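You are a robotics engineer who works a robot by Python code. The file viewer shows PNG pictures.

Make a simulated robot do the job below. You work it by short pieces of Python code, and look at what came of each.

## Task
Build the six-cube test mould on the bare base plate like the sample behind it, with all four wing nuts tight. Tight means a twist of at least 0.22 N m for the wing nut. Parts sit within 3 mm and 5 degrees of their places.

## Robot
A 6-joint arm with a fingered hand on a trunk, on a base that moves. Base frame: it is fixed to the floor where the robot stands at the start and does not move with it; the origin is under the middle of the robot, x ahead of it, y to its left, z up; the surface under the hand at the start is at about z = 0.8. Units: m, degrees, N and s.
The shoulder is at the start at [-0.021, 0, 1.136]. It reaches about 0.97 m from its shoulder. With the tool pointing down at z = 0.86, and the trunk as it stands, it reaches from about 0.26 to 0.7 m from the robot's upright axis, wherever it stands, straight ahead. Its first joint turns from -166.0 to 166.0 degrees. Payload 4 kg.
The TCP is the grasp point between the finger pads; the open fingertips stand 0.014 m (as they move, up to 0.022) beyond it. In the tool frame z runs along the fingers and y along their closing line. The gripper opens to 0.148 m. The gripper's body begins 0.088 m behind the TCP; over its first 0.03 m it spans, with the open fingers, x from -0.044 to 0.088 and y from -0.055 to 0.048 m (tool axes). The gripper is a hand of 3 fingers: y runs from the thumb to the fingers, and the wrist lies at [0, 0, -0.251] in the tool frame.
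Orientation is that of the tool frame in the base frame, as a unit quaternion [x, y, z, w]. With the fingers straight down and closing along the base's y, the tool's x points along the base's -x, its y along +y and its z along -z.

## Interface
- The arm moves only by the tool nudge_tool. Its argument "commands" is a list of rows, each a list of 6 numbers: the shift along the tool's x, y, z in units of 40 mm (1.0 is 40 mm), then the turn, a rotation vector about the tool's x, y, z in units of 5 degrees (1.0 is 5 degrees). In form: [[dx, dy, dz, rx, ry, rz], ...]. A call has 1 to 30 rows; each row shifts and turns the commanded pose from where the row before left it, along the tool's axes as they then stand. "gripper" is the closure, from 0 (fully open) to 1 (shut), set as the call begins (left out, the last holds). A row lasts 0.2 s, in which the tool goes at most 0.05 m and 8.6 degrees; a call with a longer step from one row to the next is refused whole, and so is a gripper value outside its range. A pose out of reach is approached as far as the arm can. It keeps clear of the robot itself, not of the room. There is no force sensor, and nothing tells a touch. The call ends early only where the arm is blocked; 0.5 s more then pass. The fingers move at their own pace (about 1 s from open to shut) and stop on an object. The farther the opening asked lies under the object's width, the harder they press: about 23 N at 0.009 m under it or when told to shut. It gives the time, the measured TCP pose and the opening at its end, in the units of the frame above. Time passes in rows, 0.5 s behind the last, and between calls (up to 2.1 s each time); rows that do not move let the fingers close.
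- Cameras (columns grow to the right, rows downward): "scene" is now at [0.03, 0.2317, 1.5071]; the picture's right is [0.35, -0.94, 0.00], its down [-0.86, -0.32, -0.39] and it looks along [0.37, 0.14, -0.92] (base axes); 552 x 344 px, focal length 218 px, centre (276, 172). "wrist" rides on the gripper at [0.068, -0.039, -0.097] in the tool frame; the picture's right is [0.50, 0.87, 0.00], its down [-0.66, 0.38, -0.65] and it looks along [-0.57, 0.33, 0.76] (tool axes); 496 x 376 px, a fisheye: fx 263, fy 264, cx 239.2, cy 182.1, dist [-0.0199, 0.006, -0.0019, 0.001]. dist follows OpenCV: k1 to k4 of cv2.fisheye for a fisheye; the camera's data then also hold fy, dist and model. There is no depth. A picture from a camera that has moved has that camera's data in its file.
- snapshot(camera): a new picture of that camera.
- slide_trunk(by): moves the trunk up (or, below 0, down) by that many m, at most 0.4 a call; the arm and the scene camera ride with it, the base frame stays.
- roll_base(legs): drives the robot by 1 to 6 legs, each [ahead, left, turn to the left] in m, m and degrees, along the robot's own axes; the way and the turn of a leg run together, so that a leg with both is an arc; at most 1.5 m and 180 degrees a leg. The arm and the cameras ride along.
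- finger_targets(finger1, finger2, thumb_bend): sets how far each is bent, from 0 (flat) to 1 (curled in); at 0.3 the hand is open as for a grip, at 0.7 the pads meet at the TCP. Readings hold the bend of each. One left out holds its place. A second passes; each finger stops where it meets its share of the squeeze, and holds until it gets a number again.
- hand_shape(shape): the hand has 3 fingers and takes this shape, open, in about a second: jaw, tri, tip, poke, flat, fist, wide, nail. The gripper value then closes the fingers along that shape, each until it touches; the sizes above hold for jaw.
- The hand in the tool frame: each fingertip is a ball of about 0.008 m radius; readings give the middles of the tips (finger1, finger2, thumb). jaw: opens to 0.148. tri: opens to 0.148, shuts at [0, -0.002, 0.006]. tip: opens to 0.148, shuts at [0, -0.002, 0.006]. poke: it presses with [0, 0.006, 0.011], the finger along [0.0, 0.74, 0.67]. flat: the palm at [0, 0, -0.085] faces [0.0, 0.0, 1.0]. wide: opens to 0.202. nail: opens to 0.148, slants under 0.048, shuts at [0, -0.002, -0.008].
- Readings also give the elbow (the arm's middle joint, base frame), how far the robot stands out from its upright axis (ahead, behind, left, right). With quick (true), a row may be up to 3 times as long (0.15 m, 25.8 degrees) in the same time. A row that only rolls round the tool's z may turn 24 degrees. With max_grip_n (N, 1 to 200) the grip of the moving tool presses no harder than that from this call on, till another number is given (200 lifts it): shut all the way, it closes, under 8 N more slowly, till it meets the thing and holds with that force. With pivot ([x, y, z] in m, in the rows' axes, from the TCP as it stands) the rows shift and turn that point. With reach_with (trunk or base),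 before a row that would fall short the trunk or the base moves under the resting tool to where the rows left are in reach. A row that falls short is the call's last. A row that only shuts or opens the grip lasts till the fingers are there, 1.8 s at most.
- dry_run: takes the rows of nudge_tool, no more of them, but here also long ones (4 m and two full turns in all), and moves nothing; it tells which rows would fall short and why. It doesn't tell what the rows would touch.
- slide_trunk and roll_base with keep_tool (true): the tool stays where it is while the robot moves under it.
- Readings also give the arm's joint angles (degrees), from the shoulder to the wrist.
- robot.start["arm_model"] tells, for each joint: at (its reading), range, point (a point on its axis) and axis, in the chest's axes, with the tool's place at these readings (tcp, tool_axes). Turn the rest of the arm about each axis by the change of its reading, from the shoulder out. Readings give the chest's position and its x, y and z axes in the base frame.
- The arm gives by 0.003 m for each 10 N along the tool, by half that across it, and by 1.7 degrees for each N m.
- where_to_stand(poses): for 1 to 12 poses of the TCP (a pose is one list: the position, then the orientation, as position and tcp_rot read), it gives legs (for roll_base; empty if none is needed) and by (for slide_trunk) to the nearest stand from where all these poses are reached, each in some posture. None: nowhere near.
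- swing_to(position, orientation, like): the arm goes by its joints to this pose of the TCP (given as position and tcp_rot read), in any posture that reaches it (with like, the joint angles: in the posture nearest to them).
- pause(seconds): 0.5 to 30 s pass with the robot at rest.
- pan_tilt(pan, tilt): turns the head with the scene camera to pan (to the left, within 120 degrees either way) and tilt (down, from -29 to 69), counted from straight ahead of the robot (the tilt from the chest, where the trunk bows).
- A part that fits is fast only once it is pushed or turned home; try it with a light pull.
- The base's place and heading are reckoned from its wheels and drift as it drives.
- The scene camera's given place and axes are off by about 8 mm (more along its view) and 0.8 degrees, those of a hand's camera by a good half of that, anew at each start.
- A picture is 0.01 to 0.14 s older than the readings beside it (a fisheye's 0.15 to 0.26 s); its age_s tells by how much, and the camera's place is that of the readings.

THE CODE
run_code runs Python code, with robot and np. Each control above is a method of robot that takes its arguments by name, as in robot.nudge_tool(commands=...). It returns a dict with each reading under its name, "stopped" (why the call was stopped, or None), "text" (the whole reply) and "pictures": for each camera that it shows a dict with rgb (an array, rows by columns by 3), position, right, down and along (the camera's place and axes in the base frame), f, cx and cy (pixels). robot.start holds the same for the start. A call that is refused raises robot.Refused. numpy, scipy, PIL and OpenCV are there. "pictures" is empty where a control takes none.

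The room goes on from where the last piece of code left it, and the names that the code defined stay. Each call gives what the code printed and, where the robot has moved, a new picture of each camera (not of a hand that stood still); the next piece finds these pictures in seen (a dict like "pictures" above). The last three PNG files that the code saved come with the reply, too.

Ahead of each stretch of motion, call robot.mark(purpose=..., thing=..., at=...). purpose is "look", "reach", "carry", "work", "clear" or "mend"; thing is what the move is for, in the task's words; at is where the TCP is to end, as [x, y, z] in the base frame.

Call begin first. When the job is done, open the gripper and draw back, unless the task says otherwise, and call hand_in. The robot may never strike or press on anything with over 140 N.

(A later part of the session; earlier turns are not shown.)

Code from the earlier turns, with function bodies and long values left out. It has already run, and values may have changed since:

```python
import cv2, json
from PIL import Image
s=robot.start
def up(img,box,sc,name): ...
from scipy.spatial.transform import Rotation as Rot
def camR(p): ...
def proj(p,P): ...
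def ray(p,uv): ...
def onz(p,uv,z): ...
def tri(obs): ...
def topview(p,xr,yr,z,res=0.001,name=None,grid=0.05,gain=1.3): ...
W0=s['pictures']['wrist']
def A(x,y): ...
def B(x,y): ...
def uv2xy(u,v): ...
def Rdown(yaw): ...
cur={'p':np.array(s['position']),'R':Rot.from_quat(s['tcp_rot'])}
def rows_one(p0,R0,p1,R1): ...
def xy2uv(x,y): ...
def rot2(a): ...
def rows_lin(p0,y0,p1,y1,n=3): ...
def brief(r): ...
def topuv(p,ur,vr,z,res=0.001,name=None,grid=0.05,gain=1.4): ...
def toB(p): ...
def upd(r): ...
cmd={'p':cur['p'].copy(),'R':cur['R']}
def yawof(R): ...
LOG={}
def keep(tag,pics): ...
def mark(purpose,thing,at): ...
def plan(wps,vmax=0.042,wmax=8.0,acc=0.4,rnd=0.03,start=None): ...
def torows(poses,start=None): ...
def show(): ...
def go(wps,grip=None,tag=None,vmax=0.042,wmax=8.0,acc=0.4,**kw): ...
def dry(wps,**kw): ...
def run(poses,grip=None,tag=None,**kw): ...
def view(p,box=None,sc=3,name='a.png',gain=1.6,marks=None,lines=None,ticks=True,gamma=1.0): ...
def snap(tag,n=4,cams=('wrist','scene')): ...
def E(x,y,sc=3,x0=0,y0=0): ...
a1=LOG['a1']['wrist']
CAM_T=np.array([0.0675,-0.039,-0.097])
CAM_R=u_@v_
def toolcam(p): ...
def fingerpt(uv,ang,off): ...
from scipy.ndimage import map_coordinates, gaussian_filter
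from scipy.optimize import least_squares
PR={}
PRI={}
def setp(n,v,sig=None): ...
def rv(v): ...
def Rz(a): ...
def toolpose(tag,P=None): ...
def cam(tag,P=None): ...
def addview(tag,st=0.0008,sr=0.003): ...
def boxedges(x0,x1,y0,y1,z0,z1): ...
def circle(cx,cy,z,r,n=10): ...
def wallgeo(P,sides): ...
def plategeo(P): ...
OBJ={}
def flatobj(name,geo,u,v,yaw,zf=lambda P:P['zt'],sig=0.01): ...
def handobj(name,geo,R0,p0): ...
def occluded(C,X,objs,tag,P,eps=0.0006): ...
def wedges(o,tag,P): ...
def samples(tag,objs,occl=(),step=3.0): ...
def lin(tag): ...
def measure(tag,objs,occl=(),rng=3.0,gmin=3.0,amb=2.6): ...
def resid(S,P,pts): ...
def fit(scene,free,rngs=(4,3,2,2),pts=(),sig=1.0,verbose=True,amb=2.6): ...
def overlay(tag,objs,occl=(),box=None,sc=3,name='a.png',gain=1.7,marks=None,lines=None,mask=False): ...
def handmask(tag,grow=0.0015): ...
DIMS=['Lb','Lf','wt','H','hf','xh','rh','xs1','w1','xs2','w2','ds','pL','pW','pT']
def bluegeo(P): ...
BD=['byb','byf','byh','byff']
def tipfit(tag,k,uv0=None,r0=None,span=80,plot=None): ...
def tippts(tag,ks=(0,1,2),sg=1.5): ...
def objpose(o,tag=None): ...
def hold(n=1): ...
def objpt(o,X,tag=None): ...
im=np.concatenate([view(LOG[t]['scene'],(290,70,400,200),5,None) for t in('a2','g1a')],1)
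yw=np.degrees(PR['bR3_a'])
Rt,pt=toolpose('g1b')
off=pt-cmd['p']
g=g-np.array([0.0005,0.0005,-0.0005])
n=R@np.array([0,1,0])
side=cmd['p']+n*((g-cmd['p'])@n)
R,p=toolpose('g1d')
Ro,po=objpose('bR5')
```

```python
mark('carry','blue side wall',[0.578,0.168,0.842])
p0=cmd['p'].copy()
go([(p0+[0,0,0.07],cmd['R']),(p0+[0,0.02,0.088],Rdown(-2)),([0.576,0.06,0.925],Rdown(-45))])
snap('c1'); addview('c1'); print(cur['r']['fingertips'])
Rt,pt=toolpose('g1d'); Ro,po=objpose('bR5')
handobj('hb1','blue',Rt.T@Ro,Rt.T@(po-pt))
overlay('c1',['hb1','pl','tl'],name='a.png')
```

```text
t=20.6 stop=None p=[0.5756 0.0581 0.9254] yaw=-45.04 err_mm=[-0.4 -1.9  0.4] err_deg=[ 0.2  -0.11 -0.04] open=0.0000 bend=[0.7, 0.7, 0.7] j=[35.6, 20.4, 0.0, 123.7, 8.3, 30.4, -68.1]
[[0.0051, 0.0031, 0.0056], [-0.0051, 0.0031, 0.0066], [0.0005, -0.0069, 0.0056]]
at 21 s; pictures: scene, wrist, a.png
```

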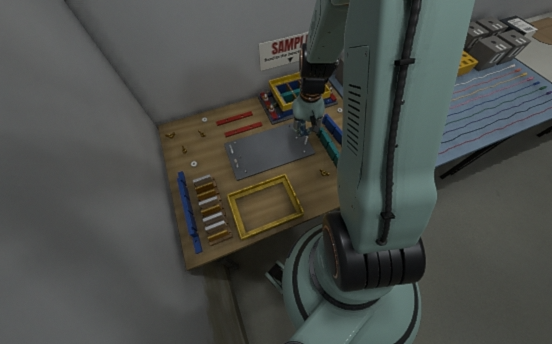

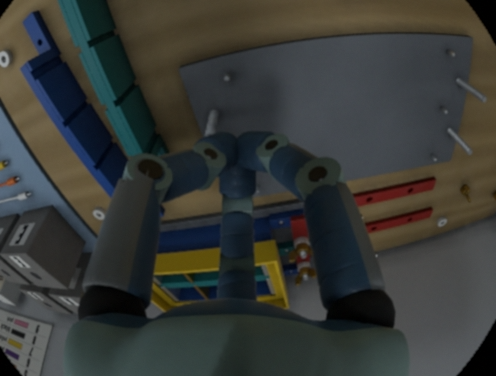

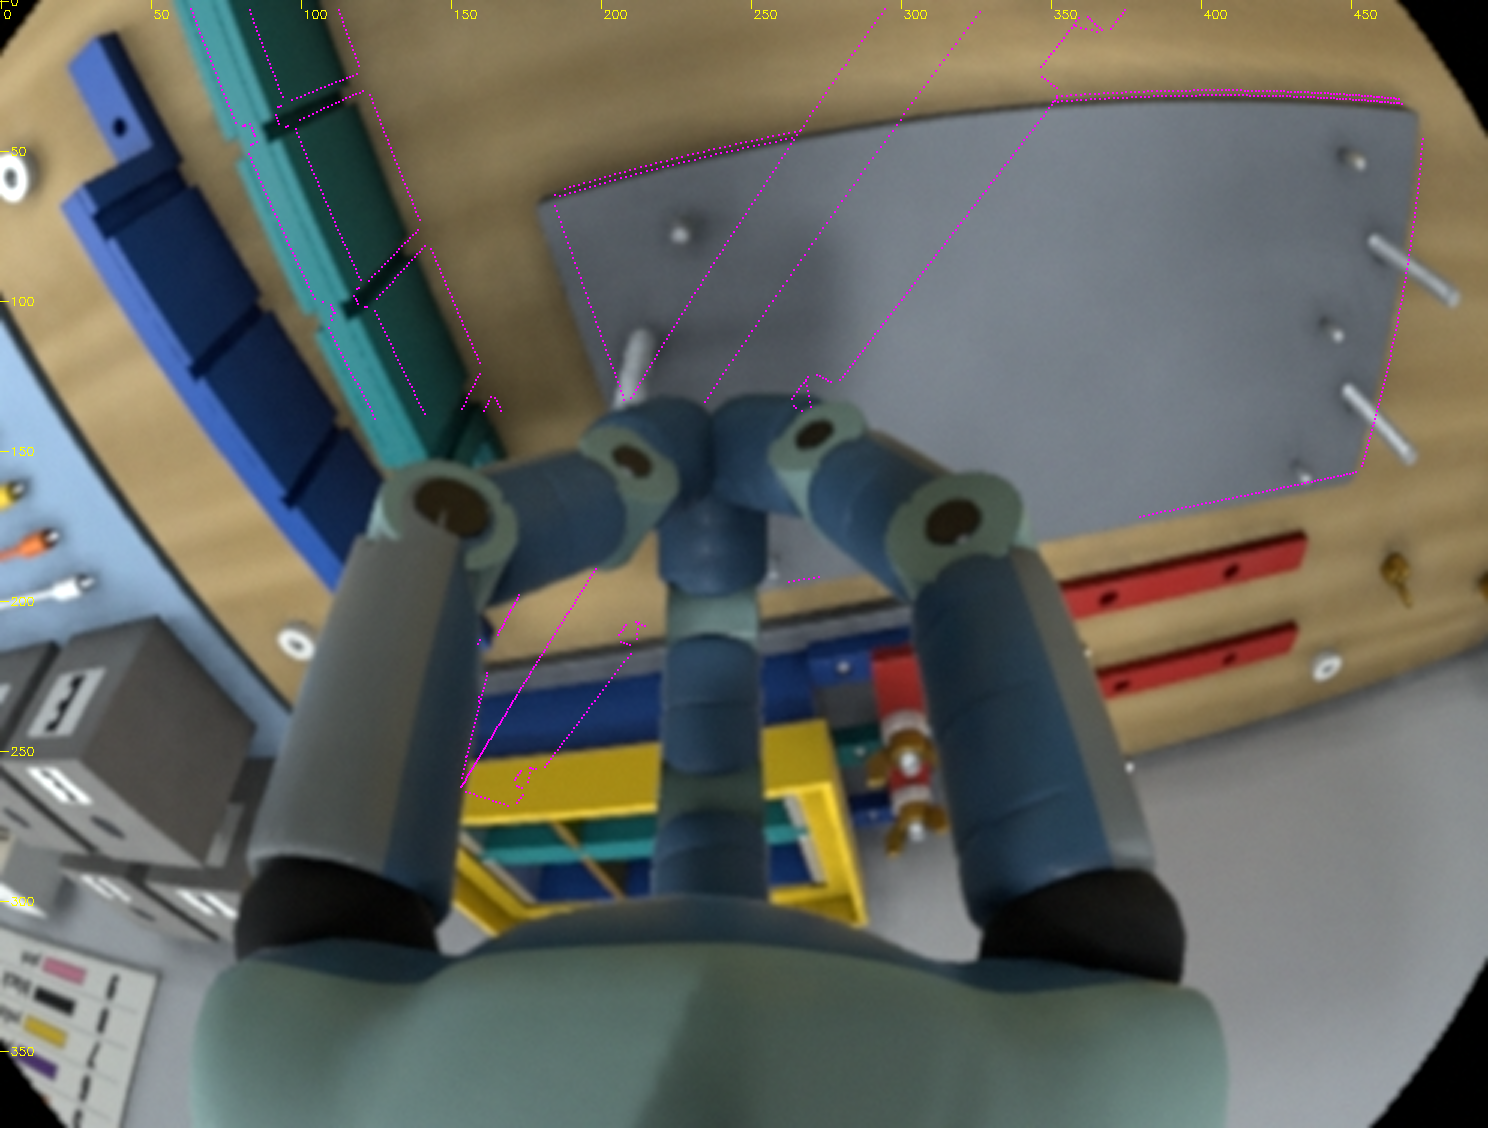

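```python
flatobj('bR6','blue',PR['bR4_u'],PR['bR4_v'],np.degrees(PR['bR4_a']))
setp('c1_tx',0,0.005);setp('c1_ty',0,0.005);setp('c1_tz',0,0.005)
fit({'c1':(['pl','tl'],[])},['c1_'],rngs=(7,5,3,2))
fit({'c1':(['pl','tl','bR6'],[])},['c1_','bR6_'],rngs=(5,3,2))
for k in 'xyz': PRI['c1_t'+k]=(0,0.0008)
scA={'a1':(['bR','tl','pl'],[]),'a2':(['bR','tl','pl'],[]),'s3':(['pl'],[]),'g1a':(['bR2','tl','pl'],[]),'g1c':(['bR4','tl','pl'],[]),'g1d':(['bR4','tl','pl'],[]),'c1':(['bR6','tl','pl'],[])}
VW=[t+'_' for t in scA]
fit(scA,['bR_','bR2_','bR4_','bR6_','tl_','pl_','zt','he_']+VW+DIMS+BD,rngs=(2,1.5,1.5))
for t in scA:
    R,p=toolpose(t); L=LOG[t]
    if 'cp' in L: print(t,'fit-cmd',((p-L['cp'])*1000).round(1),'cam-cmd',((L['p0']-L['cp'])*1000).round(1),'read-cmd',((L['p']-L['cp'])*1000).round(1), np.degrees((Rot.from_matrix(R)*L['cR'].inv()).as_rotvec()).round(2), np.degrees((L['R']*L['cR'].inv()).as_rotvec()).round(2))
R,p=toolpose('g1d'); Ro,po=objpose('bR4'); print(R.T@(po-p))
overlay('c1',['bR6','pl','tl'],name='a.png')
```

```text
c1/pl n=285 mad=0.52; c1/tl n=190 mad=0.09; 
c1_tx=-2.17(0.35), c1_ty=5.42(0.55), c1_tz=-1.07(0.40), c1_rx=-0.16(0.13), c1_ry=0.17(0.13), c1_rz=0.25(0.08)
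c1/pl n=284 mad=0.53; c1/tl n=189 mad=0.08; c1/bR6 n=245 mad=0.11; 
c1_tx=-2.11(0.33), c1_ty=6.10(0.36), c1_tz=-0.53(0.27), c1_rx=-0.29(0.09), c1_ry=0.22(0.12), c1_rz=0.22(0.08), bR6_u=576.15(0.27), bR6_v=-97.99(0.29), bR6_a=5.34(0.14)
a1/bR n=109 mad=0.11; a1/tl n=137 mad=0.19; a1/pl n=174 mad=0.41; a2/bR n=256 mad=0.12; a2/tl n=297 mad=0.17; a2/pl n=76 mad=0.08; s3/pl n=120 mad=0.18; g1a/bR2 n=358 mad=0.19; g1a/tl n=347 mad=0.19; g1a/pl n=35 mad=0.18; g1c/bR4 n=377 mad=0.13; g1c/tl n=289 mad=0.14; g1c/pl n=101 mad=0.59; g1d/bR4 n=319 mad=0.15; g1d/tl n=282 mad=0.11; g1d/pl n=120 mad=0.64; c1/bR6 n=242 mad=0.09; c1/tl n=188 mad=0.10; c1/pl n=284 mad=0.89; 
he_tx=4.46(1.19), he_ty=-0.83(1.23), he_tz=0.30(3.71), he_rx=-0.61(0.09), he_ry=-0.16(0.16), he_rz=-0.19(0.16), zt=788.60(3.75), Lb=99.65(0.34), Lf=147.75(0.51), wt=16.01(0.09), H=48.98(0.20), hf=10.75(0.20), xh=114.03(0.42), rh=3.13(0.17), xs1=27.43(0.12), w1=5.95(0.12), xs2=84.39(0.29), w2=9.98(0.16), ds=3.96(0.07), pL=155.18(0.52), pW=84.19(0.33), pT=8.19(0.32), a1_tx=0.27(0.63), a1_ty=-0.41(0.59), a1_tz=0.92(0.54), a1_rx=0.03(0.11), a1_ry=-0.09(0.13), a1_rz=-0.03(0.11), a2_tx=0.98(0.49), a2_ty=-1.04(0.46), a2_tz=-0.47(0.46), a2_rx=-0.07(0.11), a2_ry=-0.14(0.11), a2_rz=-0.07(0.10), s3_tx=-0.06(0.73), s3_ty=-0.13(0.75), s3_tz=0.13(0.76), s3_rx=-0.04(0.14), s3_ry=0.01(0.14), s3_rz=-0.01(0.15), bR_u=520.58(1.18), bR_v=-117.71(1.15), bR_a=5.14(0.23), tl_u=518.87(1.10), tl_v=-41.17(1.11), tl_a=-1.74(0.21), pl_u=634.99(1.28), pl_v=164.97(1.16), pl_a=-91.32(0.24), byb=5.94(0.07), byf=9.86(0.16), byh=-1.11(0.32), byff=8.08(0.16), g1a_tx=0.28(0.44), g1a_ty=1.12(0.44), g1a_tz=0.31(0.40), g1a_rx=0.32(0.11), g1a_ry=0.05(0.10), g1a_rz=-0.10(0.10), bR2_u=572.86(1.10), bR2_v=-101.93(1.10), bR2_a=4.84(0.22), g1c_tx=-1.17(0.41), g1c_ty=1.11(0.40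), g1c_tz=-0.90(0.39), g1c_rx=0.01(0.09), g1c_ry=0.07(0.09), g1c_rz=0.03(0.09), bR4_u=572.73(1.09), bR4_v=-102.52(1.09), bR4_a=5.08(0.21), g1d_tx=-0.21(0.41), g1d_ty=-0.78(0.40), g1d_tz=0.32(0.39), g1d_rx=0.06(0.09), g1d_ry=0.05(0.09), g1d_rz=-0.05(0.09), c1_tx=-0.07(0.77), c1_ty=0.21(0.77), c1_tz=-0.31(0.42), c1_rx=-0.22(0.12), c1_ry=0.19(0.13), c1_rz=0.24(0.10), bR6_u=572.50(1.12), bR6_v=-102.52(1.15), bR6_a=5.13(0.26)
a1 fit-cmd [ 1.  -0.2 -1.7] cam-cmd [ 0.7  0.3 -2.6] read-cmd [ 0.7 -1.3 -0.6] [0.21 0.02 0.45] [0.12 0.11 0.35]
a2 fit-cmd [ 2.4 -1.3  0.1] cam-cmd [ 1.5 -0.2  0.5] read-cmd [ 0.6 -1.5  1.3] [ 0.   -0.22  0.1 ] [ 0.11 -0.12  0.19]
g1a fit-cmd [ 1.6 -0.3  0.1] cam-cmd [ 1.3 -1.4 -0.2] read-cmd [ 1.4 -0.7 -0.9] [ 0.51  0.01 -0.03] [ 0.23 -0.01  0.1 ]
g1c fit-cmd [ 0.6 -0.4 -0.5] cam-cmd [ 1.7 -1.5  0.4] read-cmd [ 1.5 -1.3  1.1] [0.18 0.08 0.28] [0.12 0.11 0.45]
g1d fit-cmd [ 1.  -0.3 -0.5] cam-cmd [ 1.2  0.5 -0.9] read-cmd [1.1 0.5 0.6] [0.19 0.01 0.3 ] [ 0.11 -0.01  0.45]
c1 fit-cmd [ 0.5 -0.5  0.3] cam-cmd [ 0.6 -0.7  0.6] read-cmd [-0.4 -1.9  0.4] [-0.11  0.07  0.15] [ 0.2  -0.11 -0.04]
[ 0.0041 -0.0086  0.0445]
at 21 s; pictures: a.png
```

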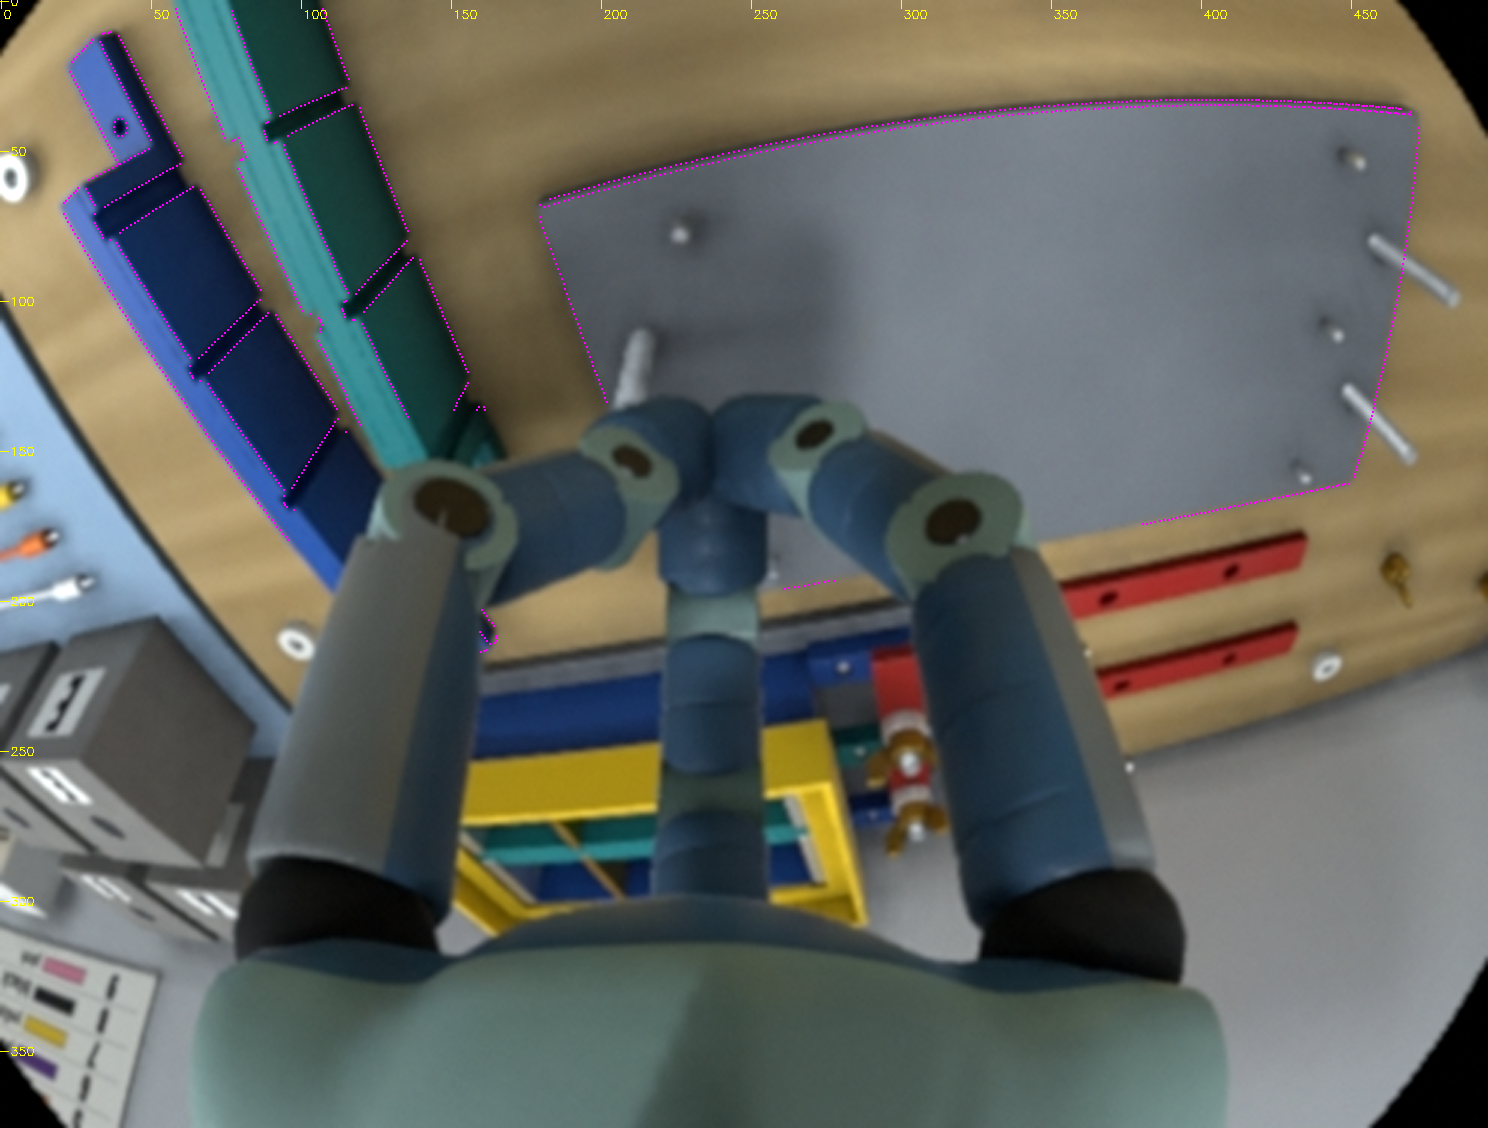

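```python
LOG['st']={'wrist':toB(W0),'r':{k:v for k,v in s.items() if k!='pictures'}}
ims=[]
for t,b in(('st',(55,60,135,130)),('st',(350,60,430,130)),('st',(198,220,278,290)),('c1',(190,110,270,180)),('c1',(220,110,300,180)),('c1',(198,140,278,210))):
    ims.append(view(LOG[t]['wrist'],b,6,None,gain=2.3))
Image.fromarray(np.concatenate([np.concatenate(ims[:3],1),np.concatenate(ims[3:],1)],0)).save('a.png')
view(LOG['g1d']['wrist'],(150,100,310,220),8,'b.png',gain=2.6);
view(LOG['g1d']['scene'],(300,85,380,165),12,'c.png',gain=1.6);
```

```text
at 21 s; pictures: a.png, b.png, c.png
```

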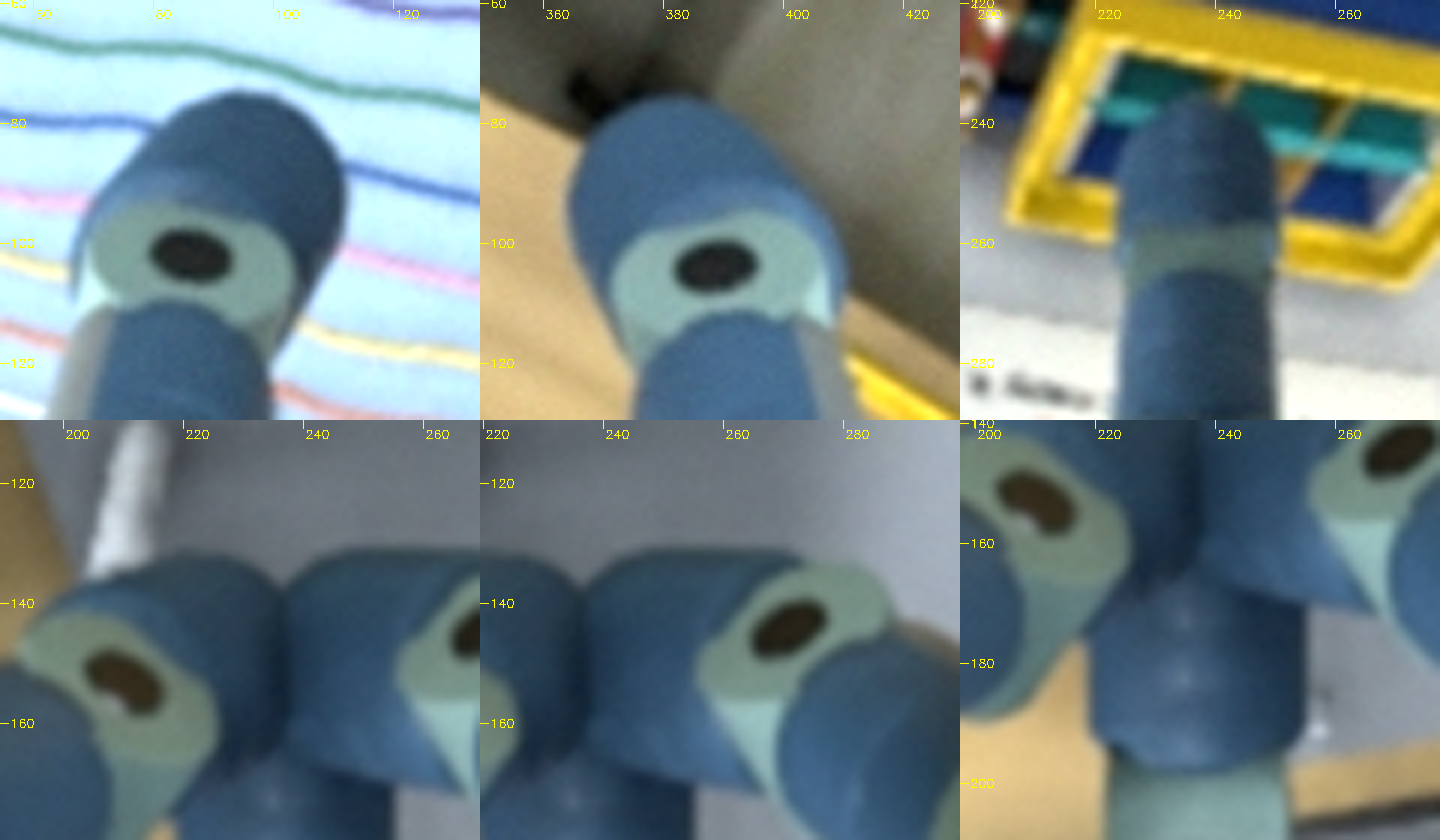

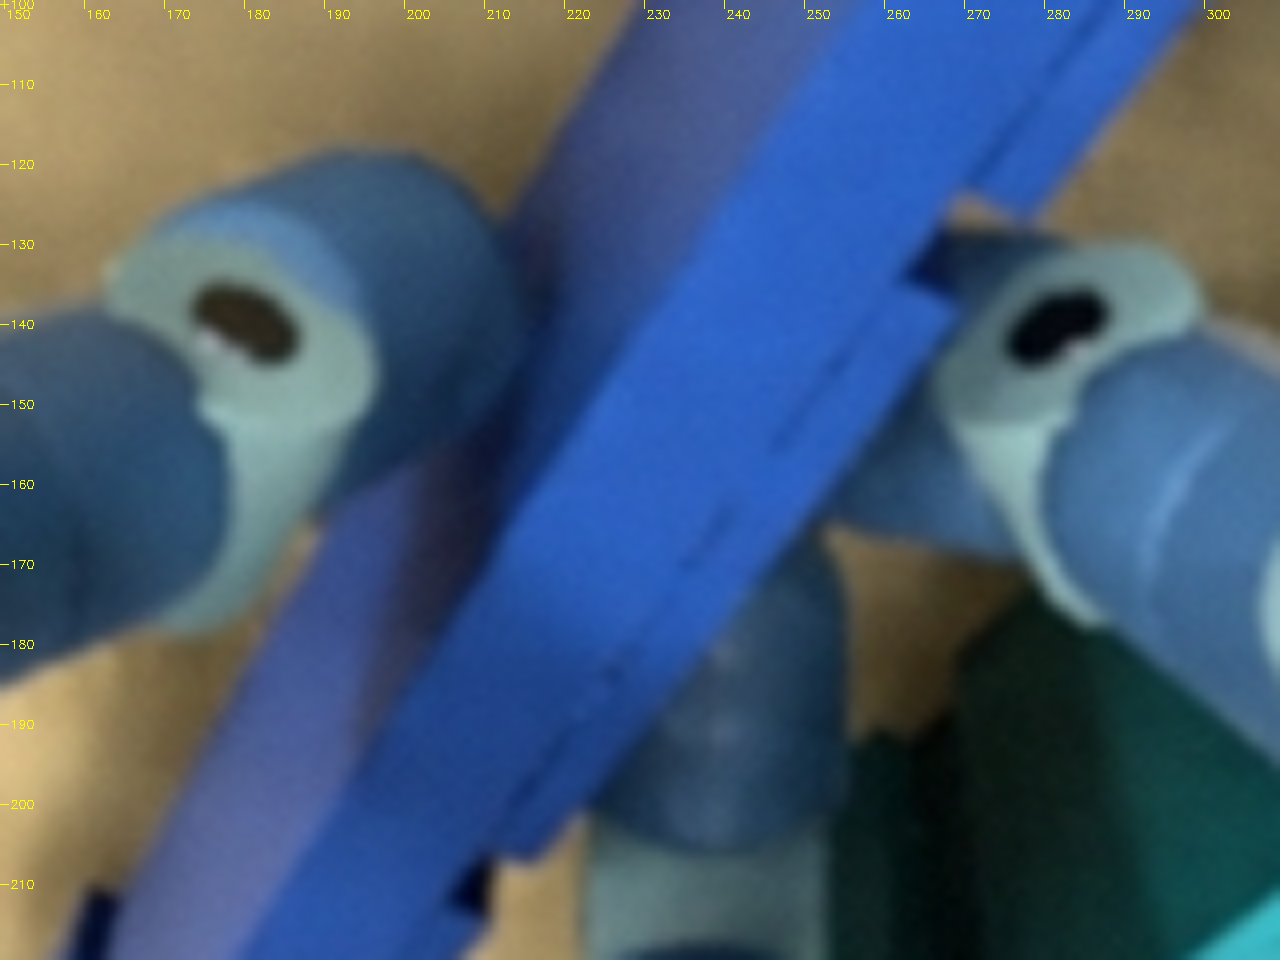

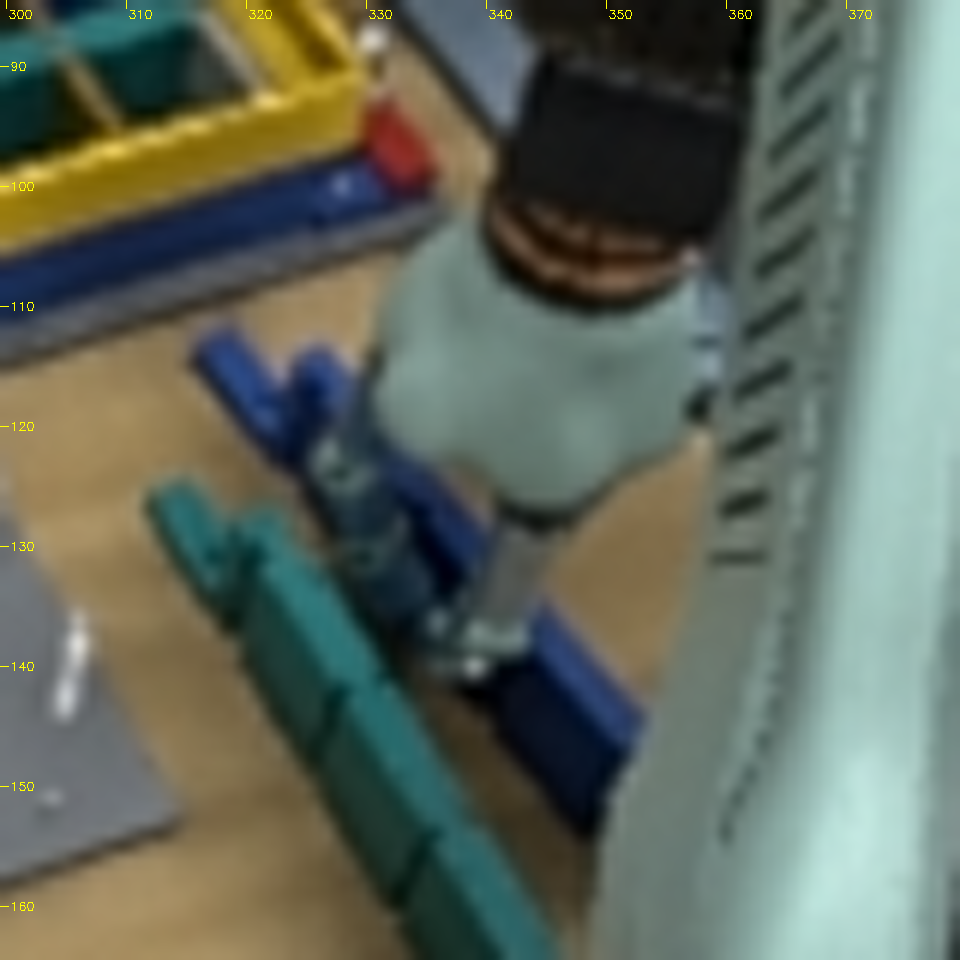

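```python
def tcam(P=None):
    P=P or PR; q=dict(a1); q['position']=CAM_T+np.array([P['he_tx'],P['he_ty'],P['he_tz']]); q['right'],q['down'],q['along']=(CAM_R@rv([P['he_rx'],P['he_ry'],P['he_rz']])).T; return q
def circfit(tag,c,rr,a0,span=75):
    img=lin(tag); c=np.array(c,float)
    for rng in(3,2,1.5):
        pts=[]
        for a in np.radians(a0+np.arange(-span,span+1,6)):
            n=np.array([np.cos(a),np.sin(a)]); ds=np.arange(-rng-.5,rng+.51,0.25); P=c+(rr+ds)[:,None]*n
            pr=np.stack([map_coordinates(img[...,ch],[P[:,1],P[:,0]],order=1) for ch in range(3)],-1)
            g=np.linalg.norm(pr[4:]-pr[:-4],axis=1); j=g.argmax()
            if g[j]>4: pts.append(P[j+2])
        pts=np.array(pts); sol=least_squares(lambda x:np.linalg.norm(pts-x[:2],axis=1)-x[2],[*c,rr],loss='soft_l1',f_scale=0.3); c=sol.x[:2]; rr=sol.x[2]
    return c,rr,pts
obs=[]
def nomtip(t,k):
    tip=np.array(LOG[t]['r']['fingertips'][k]); rt=np.hypot(*tip[:2]); a=np.radians([30,150,-90][k]); return np.array([rt*np.cos(a),rt*np.sin(a),0.006])
for t,k,c,rr,a0 in[('st',2,(95,91.5),17,-50),('st',0,(381,92.5),17,-130),('s3',2,(95,91.5),17,-50),('s3',0,(381,92.5),17,-130),('s3',1,(237,248),13,-90),
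   ('a1',0,(312.6,125),20,-170),('a1',1,(237.5,214),16,-90),('a1',2,(151.6,118.7),19,-30),('a2',0,(304.5,128.6),20,-170),('a2',1,(237.5,207.5),16,-90),('a2',2,(171.4,127),19,-30),
   ('g1c',0,(313,125),20,-170),('g1c',2,(165,124),19,-30),('g1d',2,(195,138),19,-50)]:
    c,rr,pts=circfit(t,c,rr,a0); obs.append((t,k,c,rr,pts))
def fres(x,ret=False):
    P=dict(PR); P['he_tx'],P['he_ty'],P['he_tz']=x[:3]; q=tcam(P); out=[]
    for t,k,c,rr,pts in obs:
        tip=nomtip(t,k); rt=np.hypot(*tip[:2]); e=np.r_[tip[:2]/rt,0]
        ang=np.interp(rt,[0.008,0.04,0.082],[-62,-38,12]); dd=e*np.sin(np.radians(ang))+np.array([0,0,np.cos(np.radians(ang))])
        C=tip-x[3]*dd; v=C-q['position']; d=ray(q,pts); dist=np.linalg.norm(np.cross(d,v),axis=1)
        out.append((dist-x[4])*1000/np.sqrt(len(pts)))
    if ret: return out
    return np.r_[np.concatenate(out)/0.3,(x[0]-0.0045)/0.0012,(x[1]+0.0012)/0.001]
sol=least_squares(fres,[0.0045,-0.001,-0.008,0.001,0.009]); print(sol.x*1000, np.sqrt(np.diag(np.linalg.inv(sol.jac.T@sol.jac)))*1000)
print([ (o[0],o[1],round(float(np.sqrt((r_**2).sum())),2)) for o,r_ in zip(obs,fres(sol.x,True))])
P=dict(PR); P['he_tx'],P['he_ty'],P['he_tz']=sol.x[:3]; tc=tcam(P); CT=tc['position']
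def fingerpt(uv,ang,off):
    a=np.radians(ang); e=np.array([np.cos(a),np.sin(a),0]); n=np.array([-np.sin(a),np.cos(a),0])
    if n@CT<0: n=-n
    d=ray(tc,uv); t=(off-n@CT)/(n@d); X=CT+t*d
    return np.array([X@e,X[2]])
print('open', fingerpt(E(1203,476),30,0.011),fingerpt(E(1168,313),30,0.009),fingerpt(E(228,466),-90,0.011),fingerpt(E(260,308),-90,0.009))
print('068', fingerpt(E(1156,477),30,0.011),fingerpt(E(1016,359),30,0.009),fingerpt(E(233,464),-90,0.011),fingerpt(E(413,375),-90,0.009))
print('shut', fingerpt(E(952,522),30,0.011),fingerpt(E(814,434),30,0.009),fingerpt(E(451,506),-90,0.011),fingerpt(E(631,461),-90,0.009))
```

```text
[ 2.9776  0.0194 -8.6454  2.9182  9.9142] [0.1969 0.1493 0.4661 0.3437 0.1841]
[('st', 2, 0.22), ('st', 0, 0.46), ('s3', 2, 0.43), ('s3', 0, 0.57), ('s3', 1, 0.33), ('a1', 0, 0.4), ('a1', 1, 0.26), ('a1', 2, 1.17), ('a2', 0, 0.4), ('a2', 1, 0.93), ('a2', 2, 0.25), ('g1c', 0, 0.5), ('g1c', 2, 0.17), ('g1d', 2, 0.33)]
open [ 0.0634 -0.0502] [ 0.0748 -0.0189] [ 0.0629 -0.0486] [ 0.075  -0.0177]
068 [ 0.0589 -0.0477] [ 0.0527 -0.0148] [ 0.0625 -0.048 ] [ 0.0507 -0.0178]
shut [ 0.0369 -0.0419] [ 0.0222 -0.0114] [ 0.0389 -0.0406] [ 0.0181 -0.0153]
at 21 s; pictures: none, as the robot has not moved
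```

```python
dz=-0.0086-PR['he_tz']; PR['zt']-=dz; PRI['zt']=(0.7975,0.01)
setp('he_tx',0.0035,0.0005); setp('he_ty',-0.0007,0.0005); setp('he_tz',-0.0086,0.0005)
def handmask(tag,grow=0.0012):
    if 'mask' in LOG[tag]: return LOG[tag]['mask']
    q=tcam(); CT=q['position']; H,W=376,496; m=np.zeros((H,W),np.uint8)
    for k,tip in enumerate(LOG[tag]['r']['fingertips']):
        tip=np.array(tip); a=np.radians([30,150,-90][k]); e=np.array([np.cos(a),np.sin(a),0]); rt=tip@e; lat=tip-rt*e; lat[2]=0
        xs=[0.006,0.04,0.082]
        K=e*np.interp(rt,xs,[0.038,0.0595,0.063])+[0,0,np.interp(rt,xs,[-0.041,-0.048,-0.0495])]+lat*0.45
        D=e*np.interp(rt,xs,[0.020,0.050,0.075])+[0,0,np.interp(rt,xs,[-0.013,-0.016,-0.018])]+lat*0.8
        B0=e*0.037+[0,0,-0.086]; T=tip+(D-tip)*0.12
        for A_,B_,r0,r1 in((B0,K,0.0085,0.0102),(K,D,0.0105,0.0105),(D,T,0.0108,0.010)):
            for a in np.linspace(0,1,12):
                X=A_+(B_-A_)*a; uv=proj(q,X); rr=(r0+(r1-r0)*a+grow)/np.linalg.norm(X-CT)*263*1.03
                cv2.circle(m,(int(round(uv[0])),int(round(uv[1]))),int(round(rr)),1,-1)
    cv2.fillPoly(m,[np.array([[58,376],[60,315],[150,310],[190,297],[238,293],[290,297],[330,312],[412,322],[414,376]])],1)
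    yy,xx=np.mgrid[:H,:W]; m[np.hypot(xx-239.2,yy-182.1)>272]=1
    m[:2]=1;m[-2:]=1;m[:,:2]=1;m[:,-2:]=1
    LOG[tag]['mask']=m; return m
for t in LOG: LOG[t].pop('mask',None)
for o in('bR','bR2','bR4','bR6','tl','pl'): PR[o+'_u']+=0.0009; PR[o+'_v']+=0.0002
fit(scA,['bR_','bR2_','bR4_','bR6_','tl_','pl_','zt','he_']+VW+DIMS+BD,rngs=(3,2,1.5),verbose=1)
def pp(*names):
    isang=lambda n:n.endswith(('_a','_rx','_ry','_rz'))
    print(', '.join('%s=%.2f'%(n,np.degrees(PR[n]) if isang(n) else PR[n]*1000) for n in PR if any(n==f or (f.endswith('_') and n.startswith(f)) for f in names)))
pp('he_','zt','bR6_','bR4_','tl_','pl_')
overlay('c1',['bR6','pl','tl'],name='a.png',mask=True)
OFF=np.array([0.0009,-0.0004,-0.0002])   # reached minus commanded
R,p=objpose('bR6'); g=p+R@np.array([0,0.001+0.0045,0.049-0.015+0.006])-OFF; yw=np.degrees(PR['bR6_a'])-0.25
print(g,yw)
mark('mend','blue side wall',g)
go([(g+[0,0.01,0.075],Rdown(yw-2)),(g+[0,0,0.04],Rdown(yw)),(g,Rdown(yw))],grip=0.58,max_grip_n=200)
snap('g1e'); addview('g1e')
fit({'g1e':(['bR6','tl','pl'],[])},['g1e_'],rngs=(5,3,2,2))
R,p=toolpose('g1e'); Ro,po=objpose('bR6'); print(R.T@(po-p), np.degrees(PR['bR6_a'])-yawof(Rot.from_matrix(R)))
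overlay('g1e',['bR6','pl','tl'],name='b.png',mask=True)
```

```text
a1/bR n=109 mad=0.11; a1/tl n=137 mad=0.19; a1/pl n=174 mad=0.35; a2/bR n=250 mad=0.12; a2/tl n=298 mad=0.17; a2/pl n=77 mad=0.11; s3/pl n=120 mad=0.22; g1a/bR2 n=358 mad=0.21; g1a/tl n=349 mad=0.18; g1a/pl n=46 mad=0.10; g1c/bR4 n=377 mad=0.13; g1c/tl n=290 mad=0.13; g1c/pl n=107 mad=0.20; g1d/bR4 n=309 mad=0.15; g1d/tl n=290 mad=0.11; g1d/pl n=128 mad=0.30; c1/bR6 n=264 mad=0.09; c1/tl n=214 mad=0.10; c1/pl n=289 mad=0.18; 
he_tx=3.67, he_ty=-0.70, he_tz=-8.59, he_rx=-0.58, he_ry=-0.15, he_rz=-0.19, zt=797.57, tl_u=519.47, tl_v=-41.13, tl_a=-1.73, pl_u=634.96, pl_v=164.78, pl_a=-91.45, bR4_u=573.30, bR4_v=-102.43, bR4_a=5.08, bR6_u=573.02, bR6_v=-102.36, bR6_a=5.16
[ 0.5716 -0.0965  0.8378] 4.9064558284098165
t=23.1 stop=None p=[ 0.5708 -0.0956  0.8372] yaw=5.00 err_mm=[-0.8  0.8 -0.6] err_deg=[ 0.11 -0.01  0.09] open=0.0617 bend=[0.53, 0.53, 0.53] j=[53.4, 39.1, 0.0, 111.2, 13.1, 26.2, -140.7]
g1e/bR6 n=369 mad=0.14; g1e/tl n=299 mad=0.17; g1e/pl n=123 mad=0.42; 
g1e_tx=0.17(0.10), g1e_ty=-1.52(0.06), g1e_tz=0.02(0.11), g1e_rx=0.13(0.05), g1e_ry=0.04(0.06), g1e_rz=-0.06(0.04)
[-0.0002 -0.0061  0.0398] 0.10886182601800343
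at 23 s; pictures: scene, wrist, a.png, b.png
```

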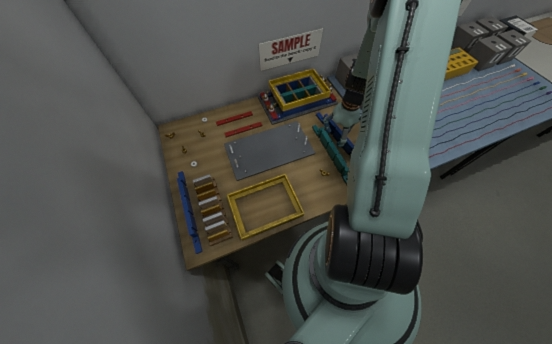

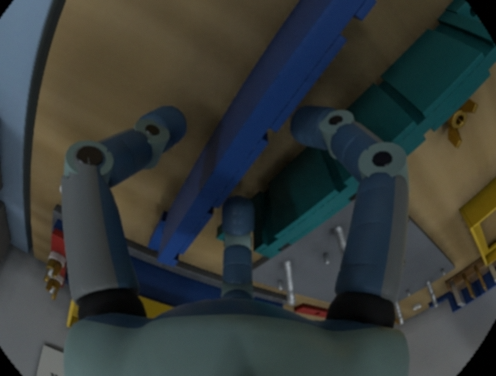

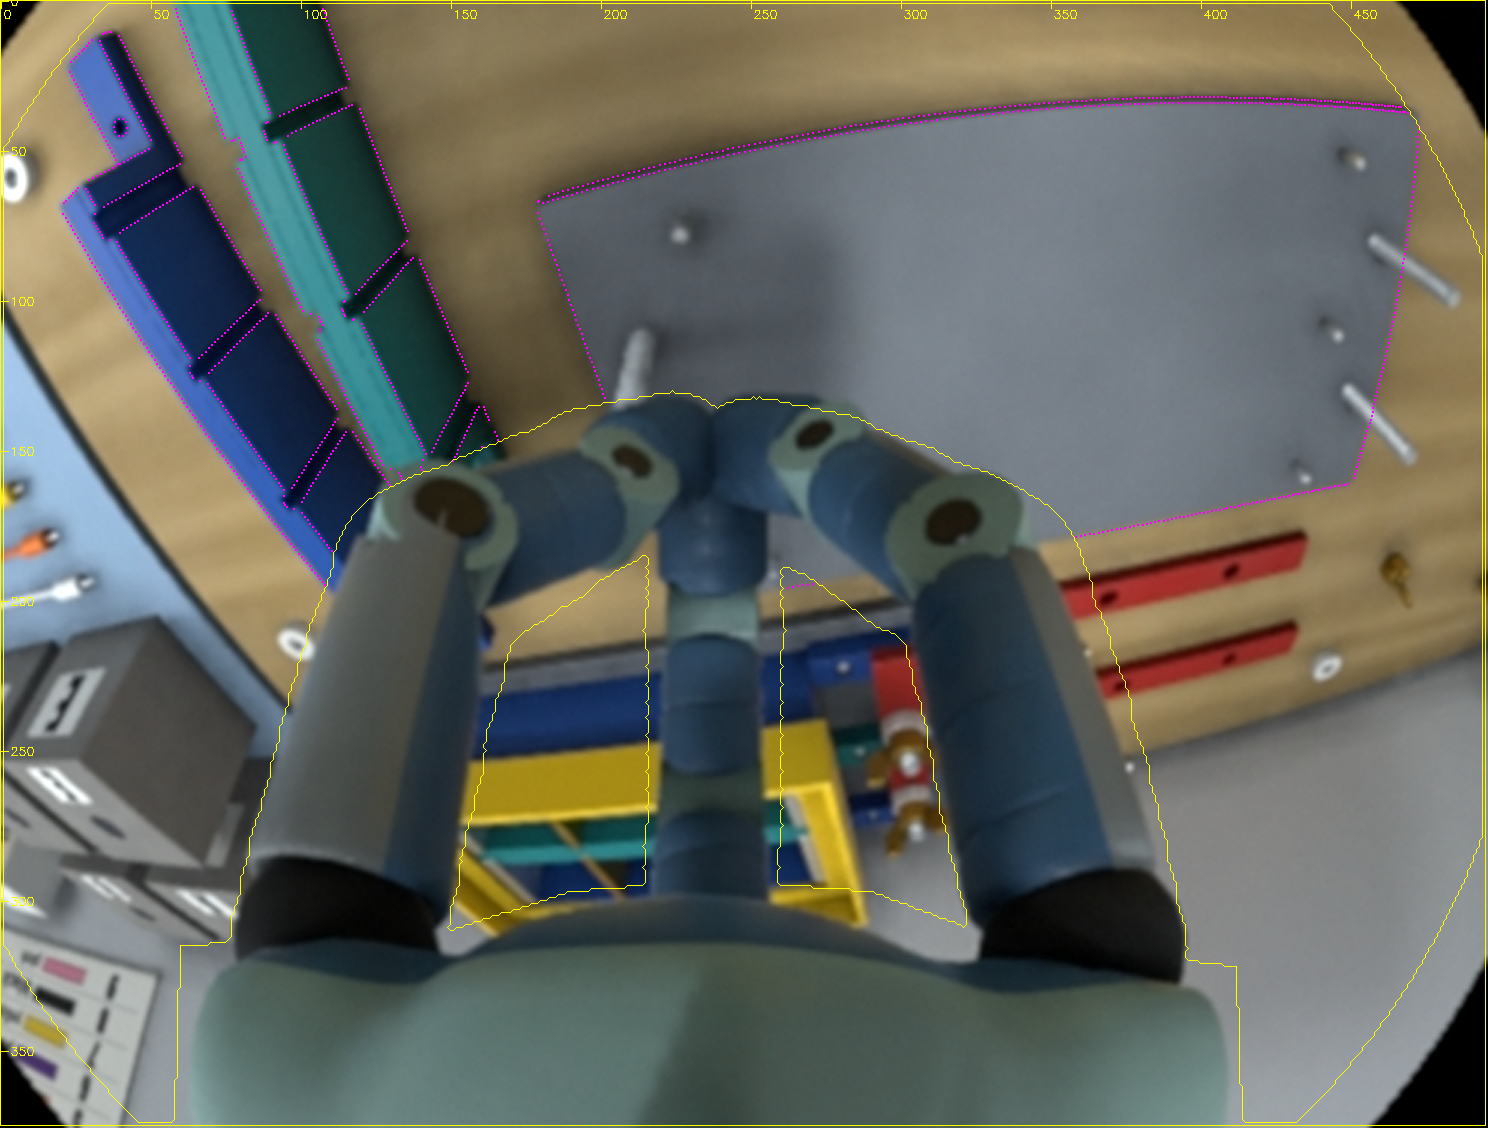

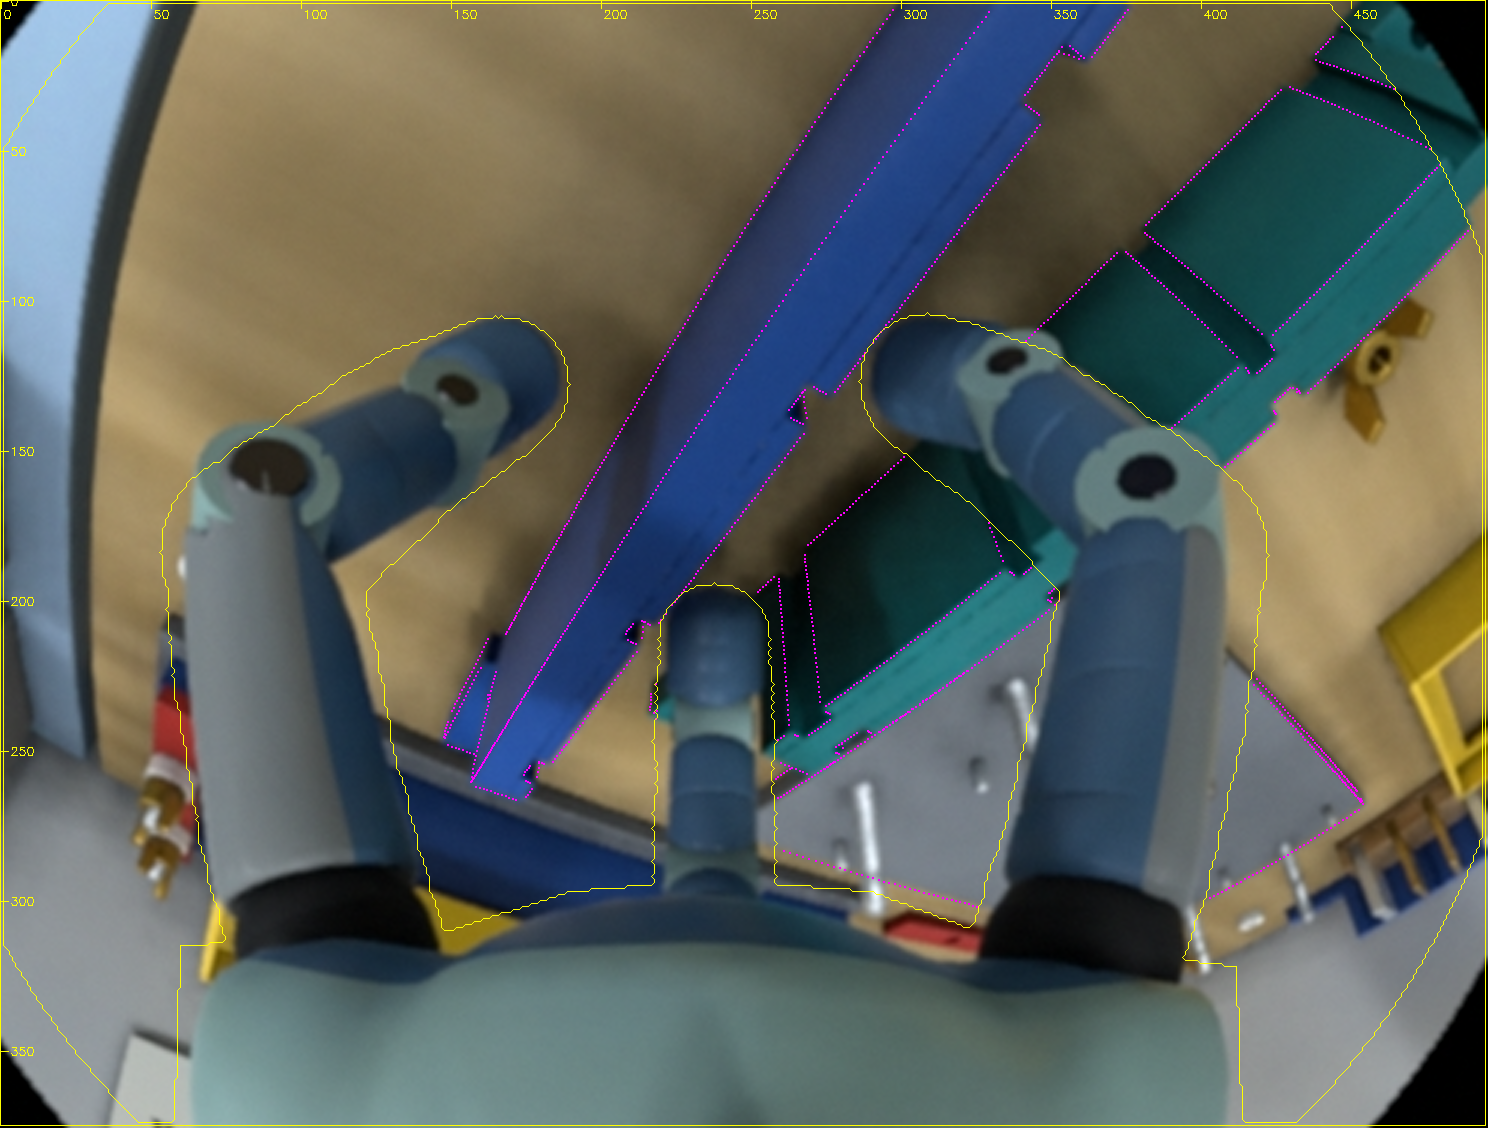

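```python
def inhand(o,tag):
    R,p=toolpose(tag); Ro,po=objpose(o,tag); Rr=R.T@Ro
    return Rr,R.T@(po-p)
def tilt(o,tag):
    Ro,po=objpose(o,tag); e=Rot.from_matrix(Ro).as_euler('ZYX',degrees=True)
    print(o,'world p',(po*1000).round(1),'yaw,pitch,roll',e.round(2),'in hand',(inhand(o,tag)[1]*1000).round(1))
mark('reach','blue side wall',cmd['p'])
q=cmd['p']+cmd['R'].apply([0,-0.0015,0])
run([(q,cmd['R']),(q,cmd['R'])],grip=1.0)
print(cur['r']['fingertips'])
mark('carry','blue side wall',[0.572,0.168,0.846])
go([(cmd['p']+[0,0,0.02],cmd['R'])],vmax=0.012)
snap('g1f'); addview('g1f'); print(cur['r']['fingertips'])
Rr,pr=inhand('bR6','g1e'); handobj('hb1','blue',Rr,pr+[0,0.0015,0])
fit({'g1f':(['tl','pl'],['hb1'])},['g1f_'],rngs=(4,3,2),verbose=1)
fit({'g1f':(['hb1'],[])},['hb1_'],rngs=(6,4,3,2,2))
tilt('hb1','g1f')
overlay('g1f',['hb1','pl','tl'],name='a.png')
```

```text
t=23.9 stop=None p=[ 0.5723 -0.0981  0.8377] yaw=4.88 err_mm=[ 0.6 -0.1 -0.1] err_deg=[ 0.11 -0.12 -0.02] open=0.0408 bend=[0.58, 0.6, 0.59] j=[53.5, 39.2, 0.0, 110.8, 13.0, 26.4, -140.6]
[[0.0259, 0.0143, 0.0059], [-0.0239, 0.0137, 0.0059], [0.0007, -0.0279, 0.0067]]
t=25.3 stop=None p=[ 0.5733 -0.0987  0.8587] yaw=5.00 err_mm=[ 1.6 -0.8  0.9] err_deg=[ 0.11 -0.12  0.09] open=0.0141 bend=[0.66, 0.68, 0.64] j=[53.7, 36.7, 0.0, 111.0, 12.2, 28.6, -139.9]
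[[0.0142, 0.0082, 0.005], [-0.0067, 0.0091, 0.0081], [-0.0004, -0.0181, 0.0062]]
g1f/tl n=279 mad=0.13; g1f/pl n=144 mad=0.17; 
g1f/hb1 n=141 mad=0.41; 
hb1_tx=2.94(2.82), hb1_rx=6.48(0.41), hb1_ty=-8.03(0.33), hb1_ry=0.68(0.55), hb1_tz=37.13(1.70), hb1_rz=-0.30(0.19)
hb1 world p [ 571.1 -106.7  818.7] yaw,pitch,roll [ 5.39  0.66 -6.56] in hand [ 2.9 -8.  37.1]
at 25 s; pictures: scene, wrist, a.png
```

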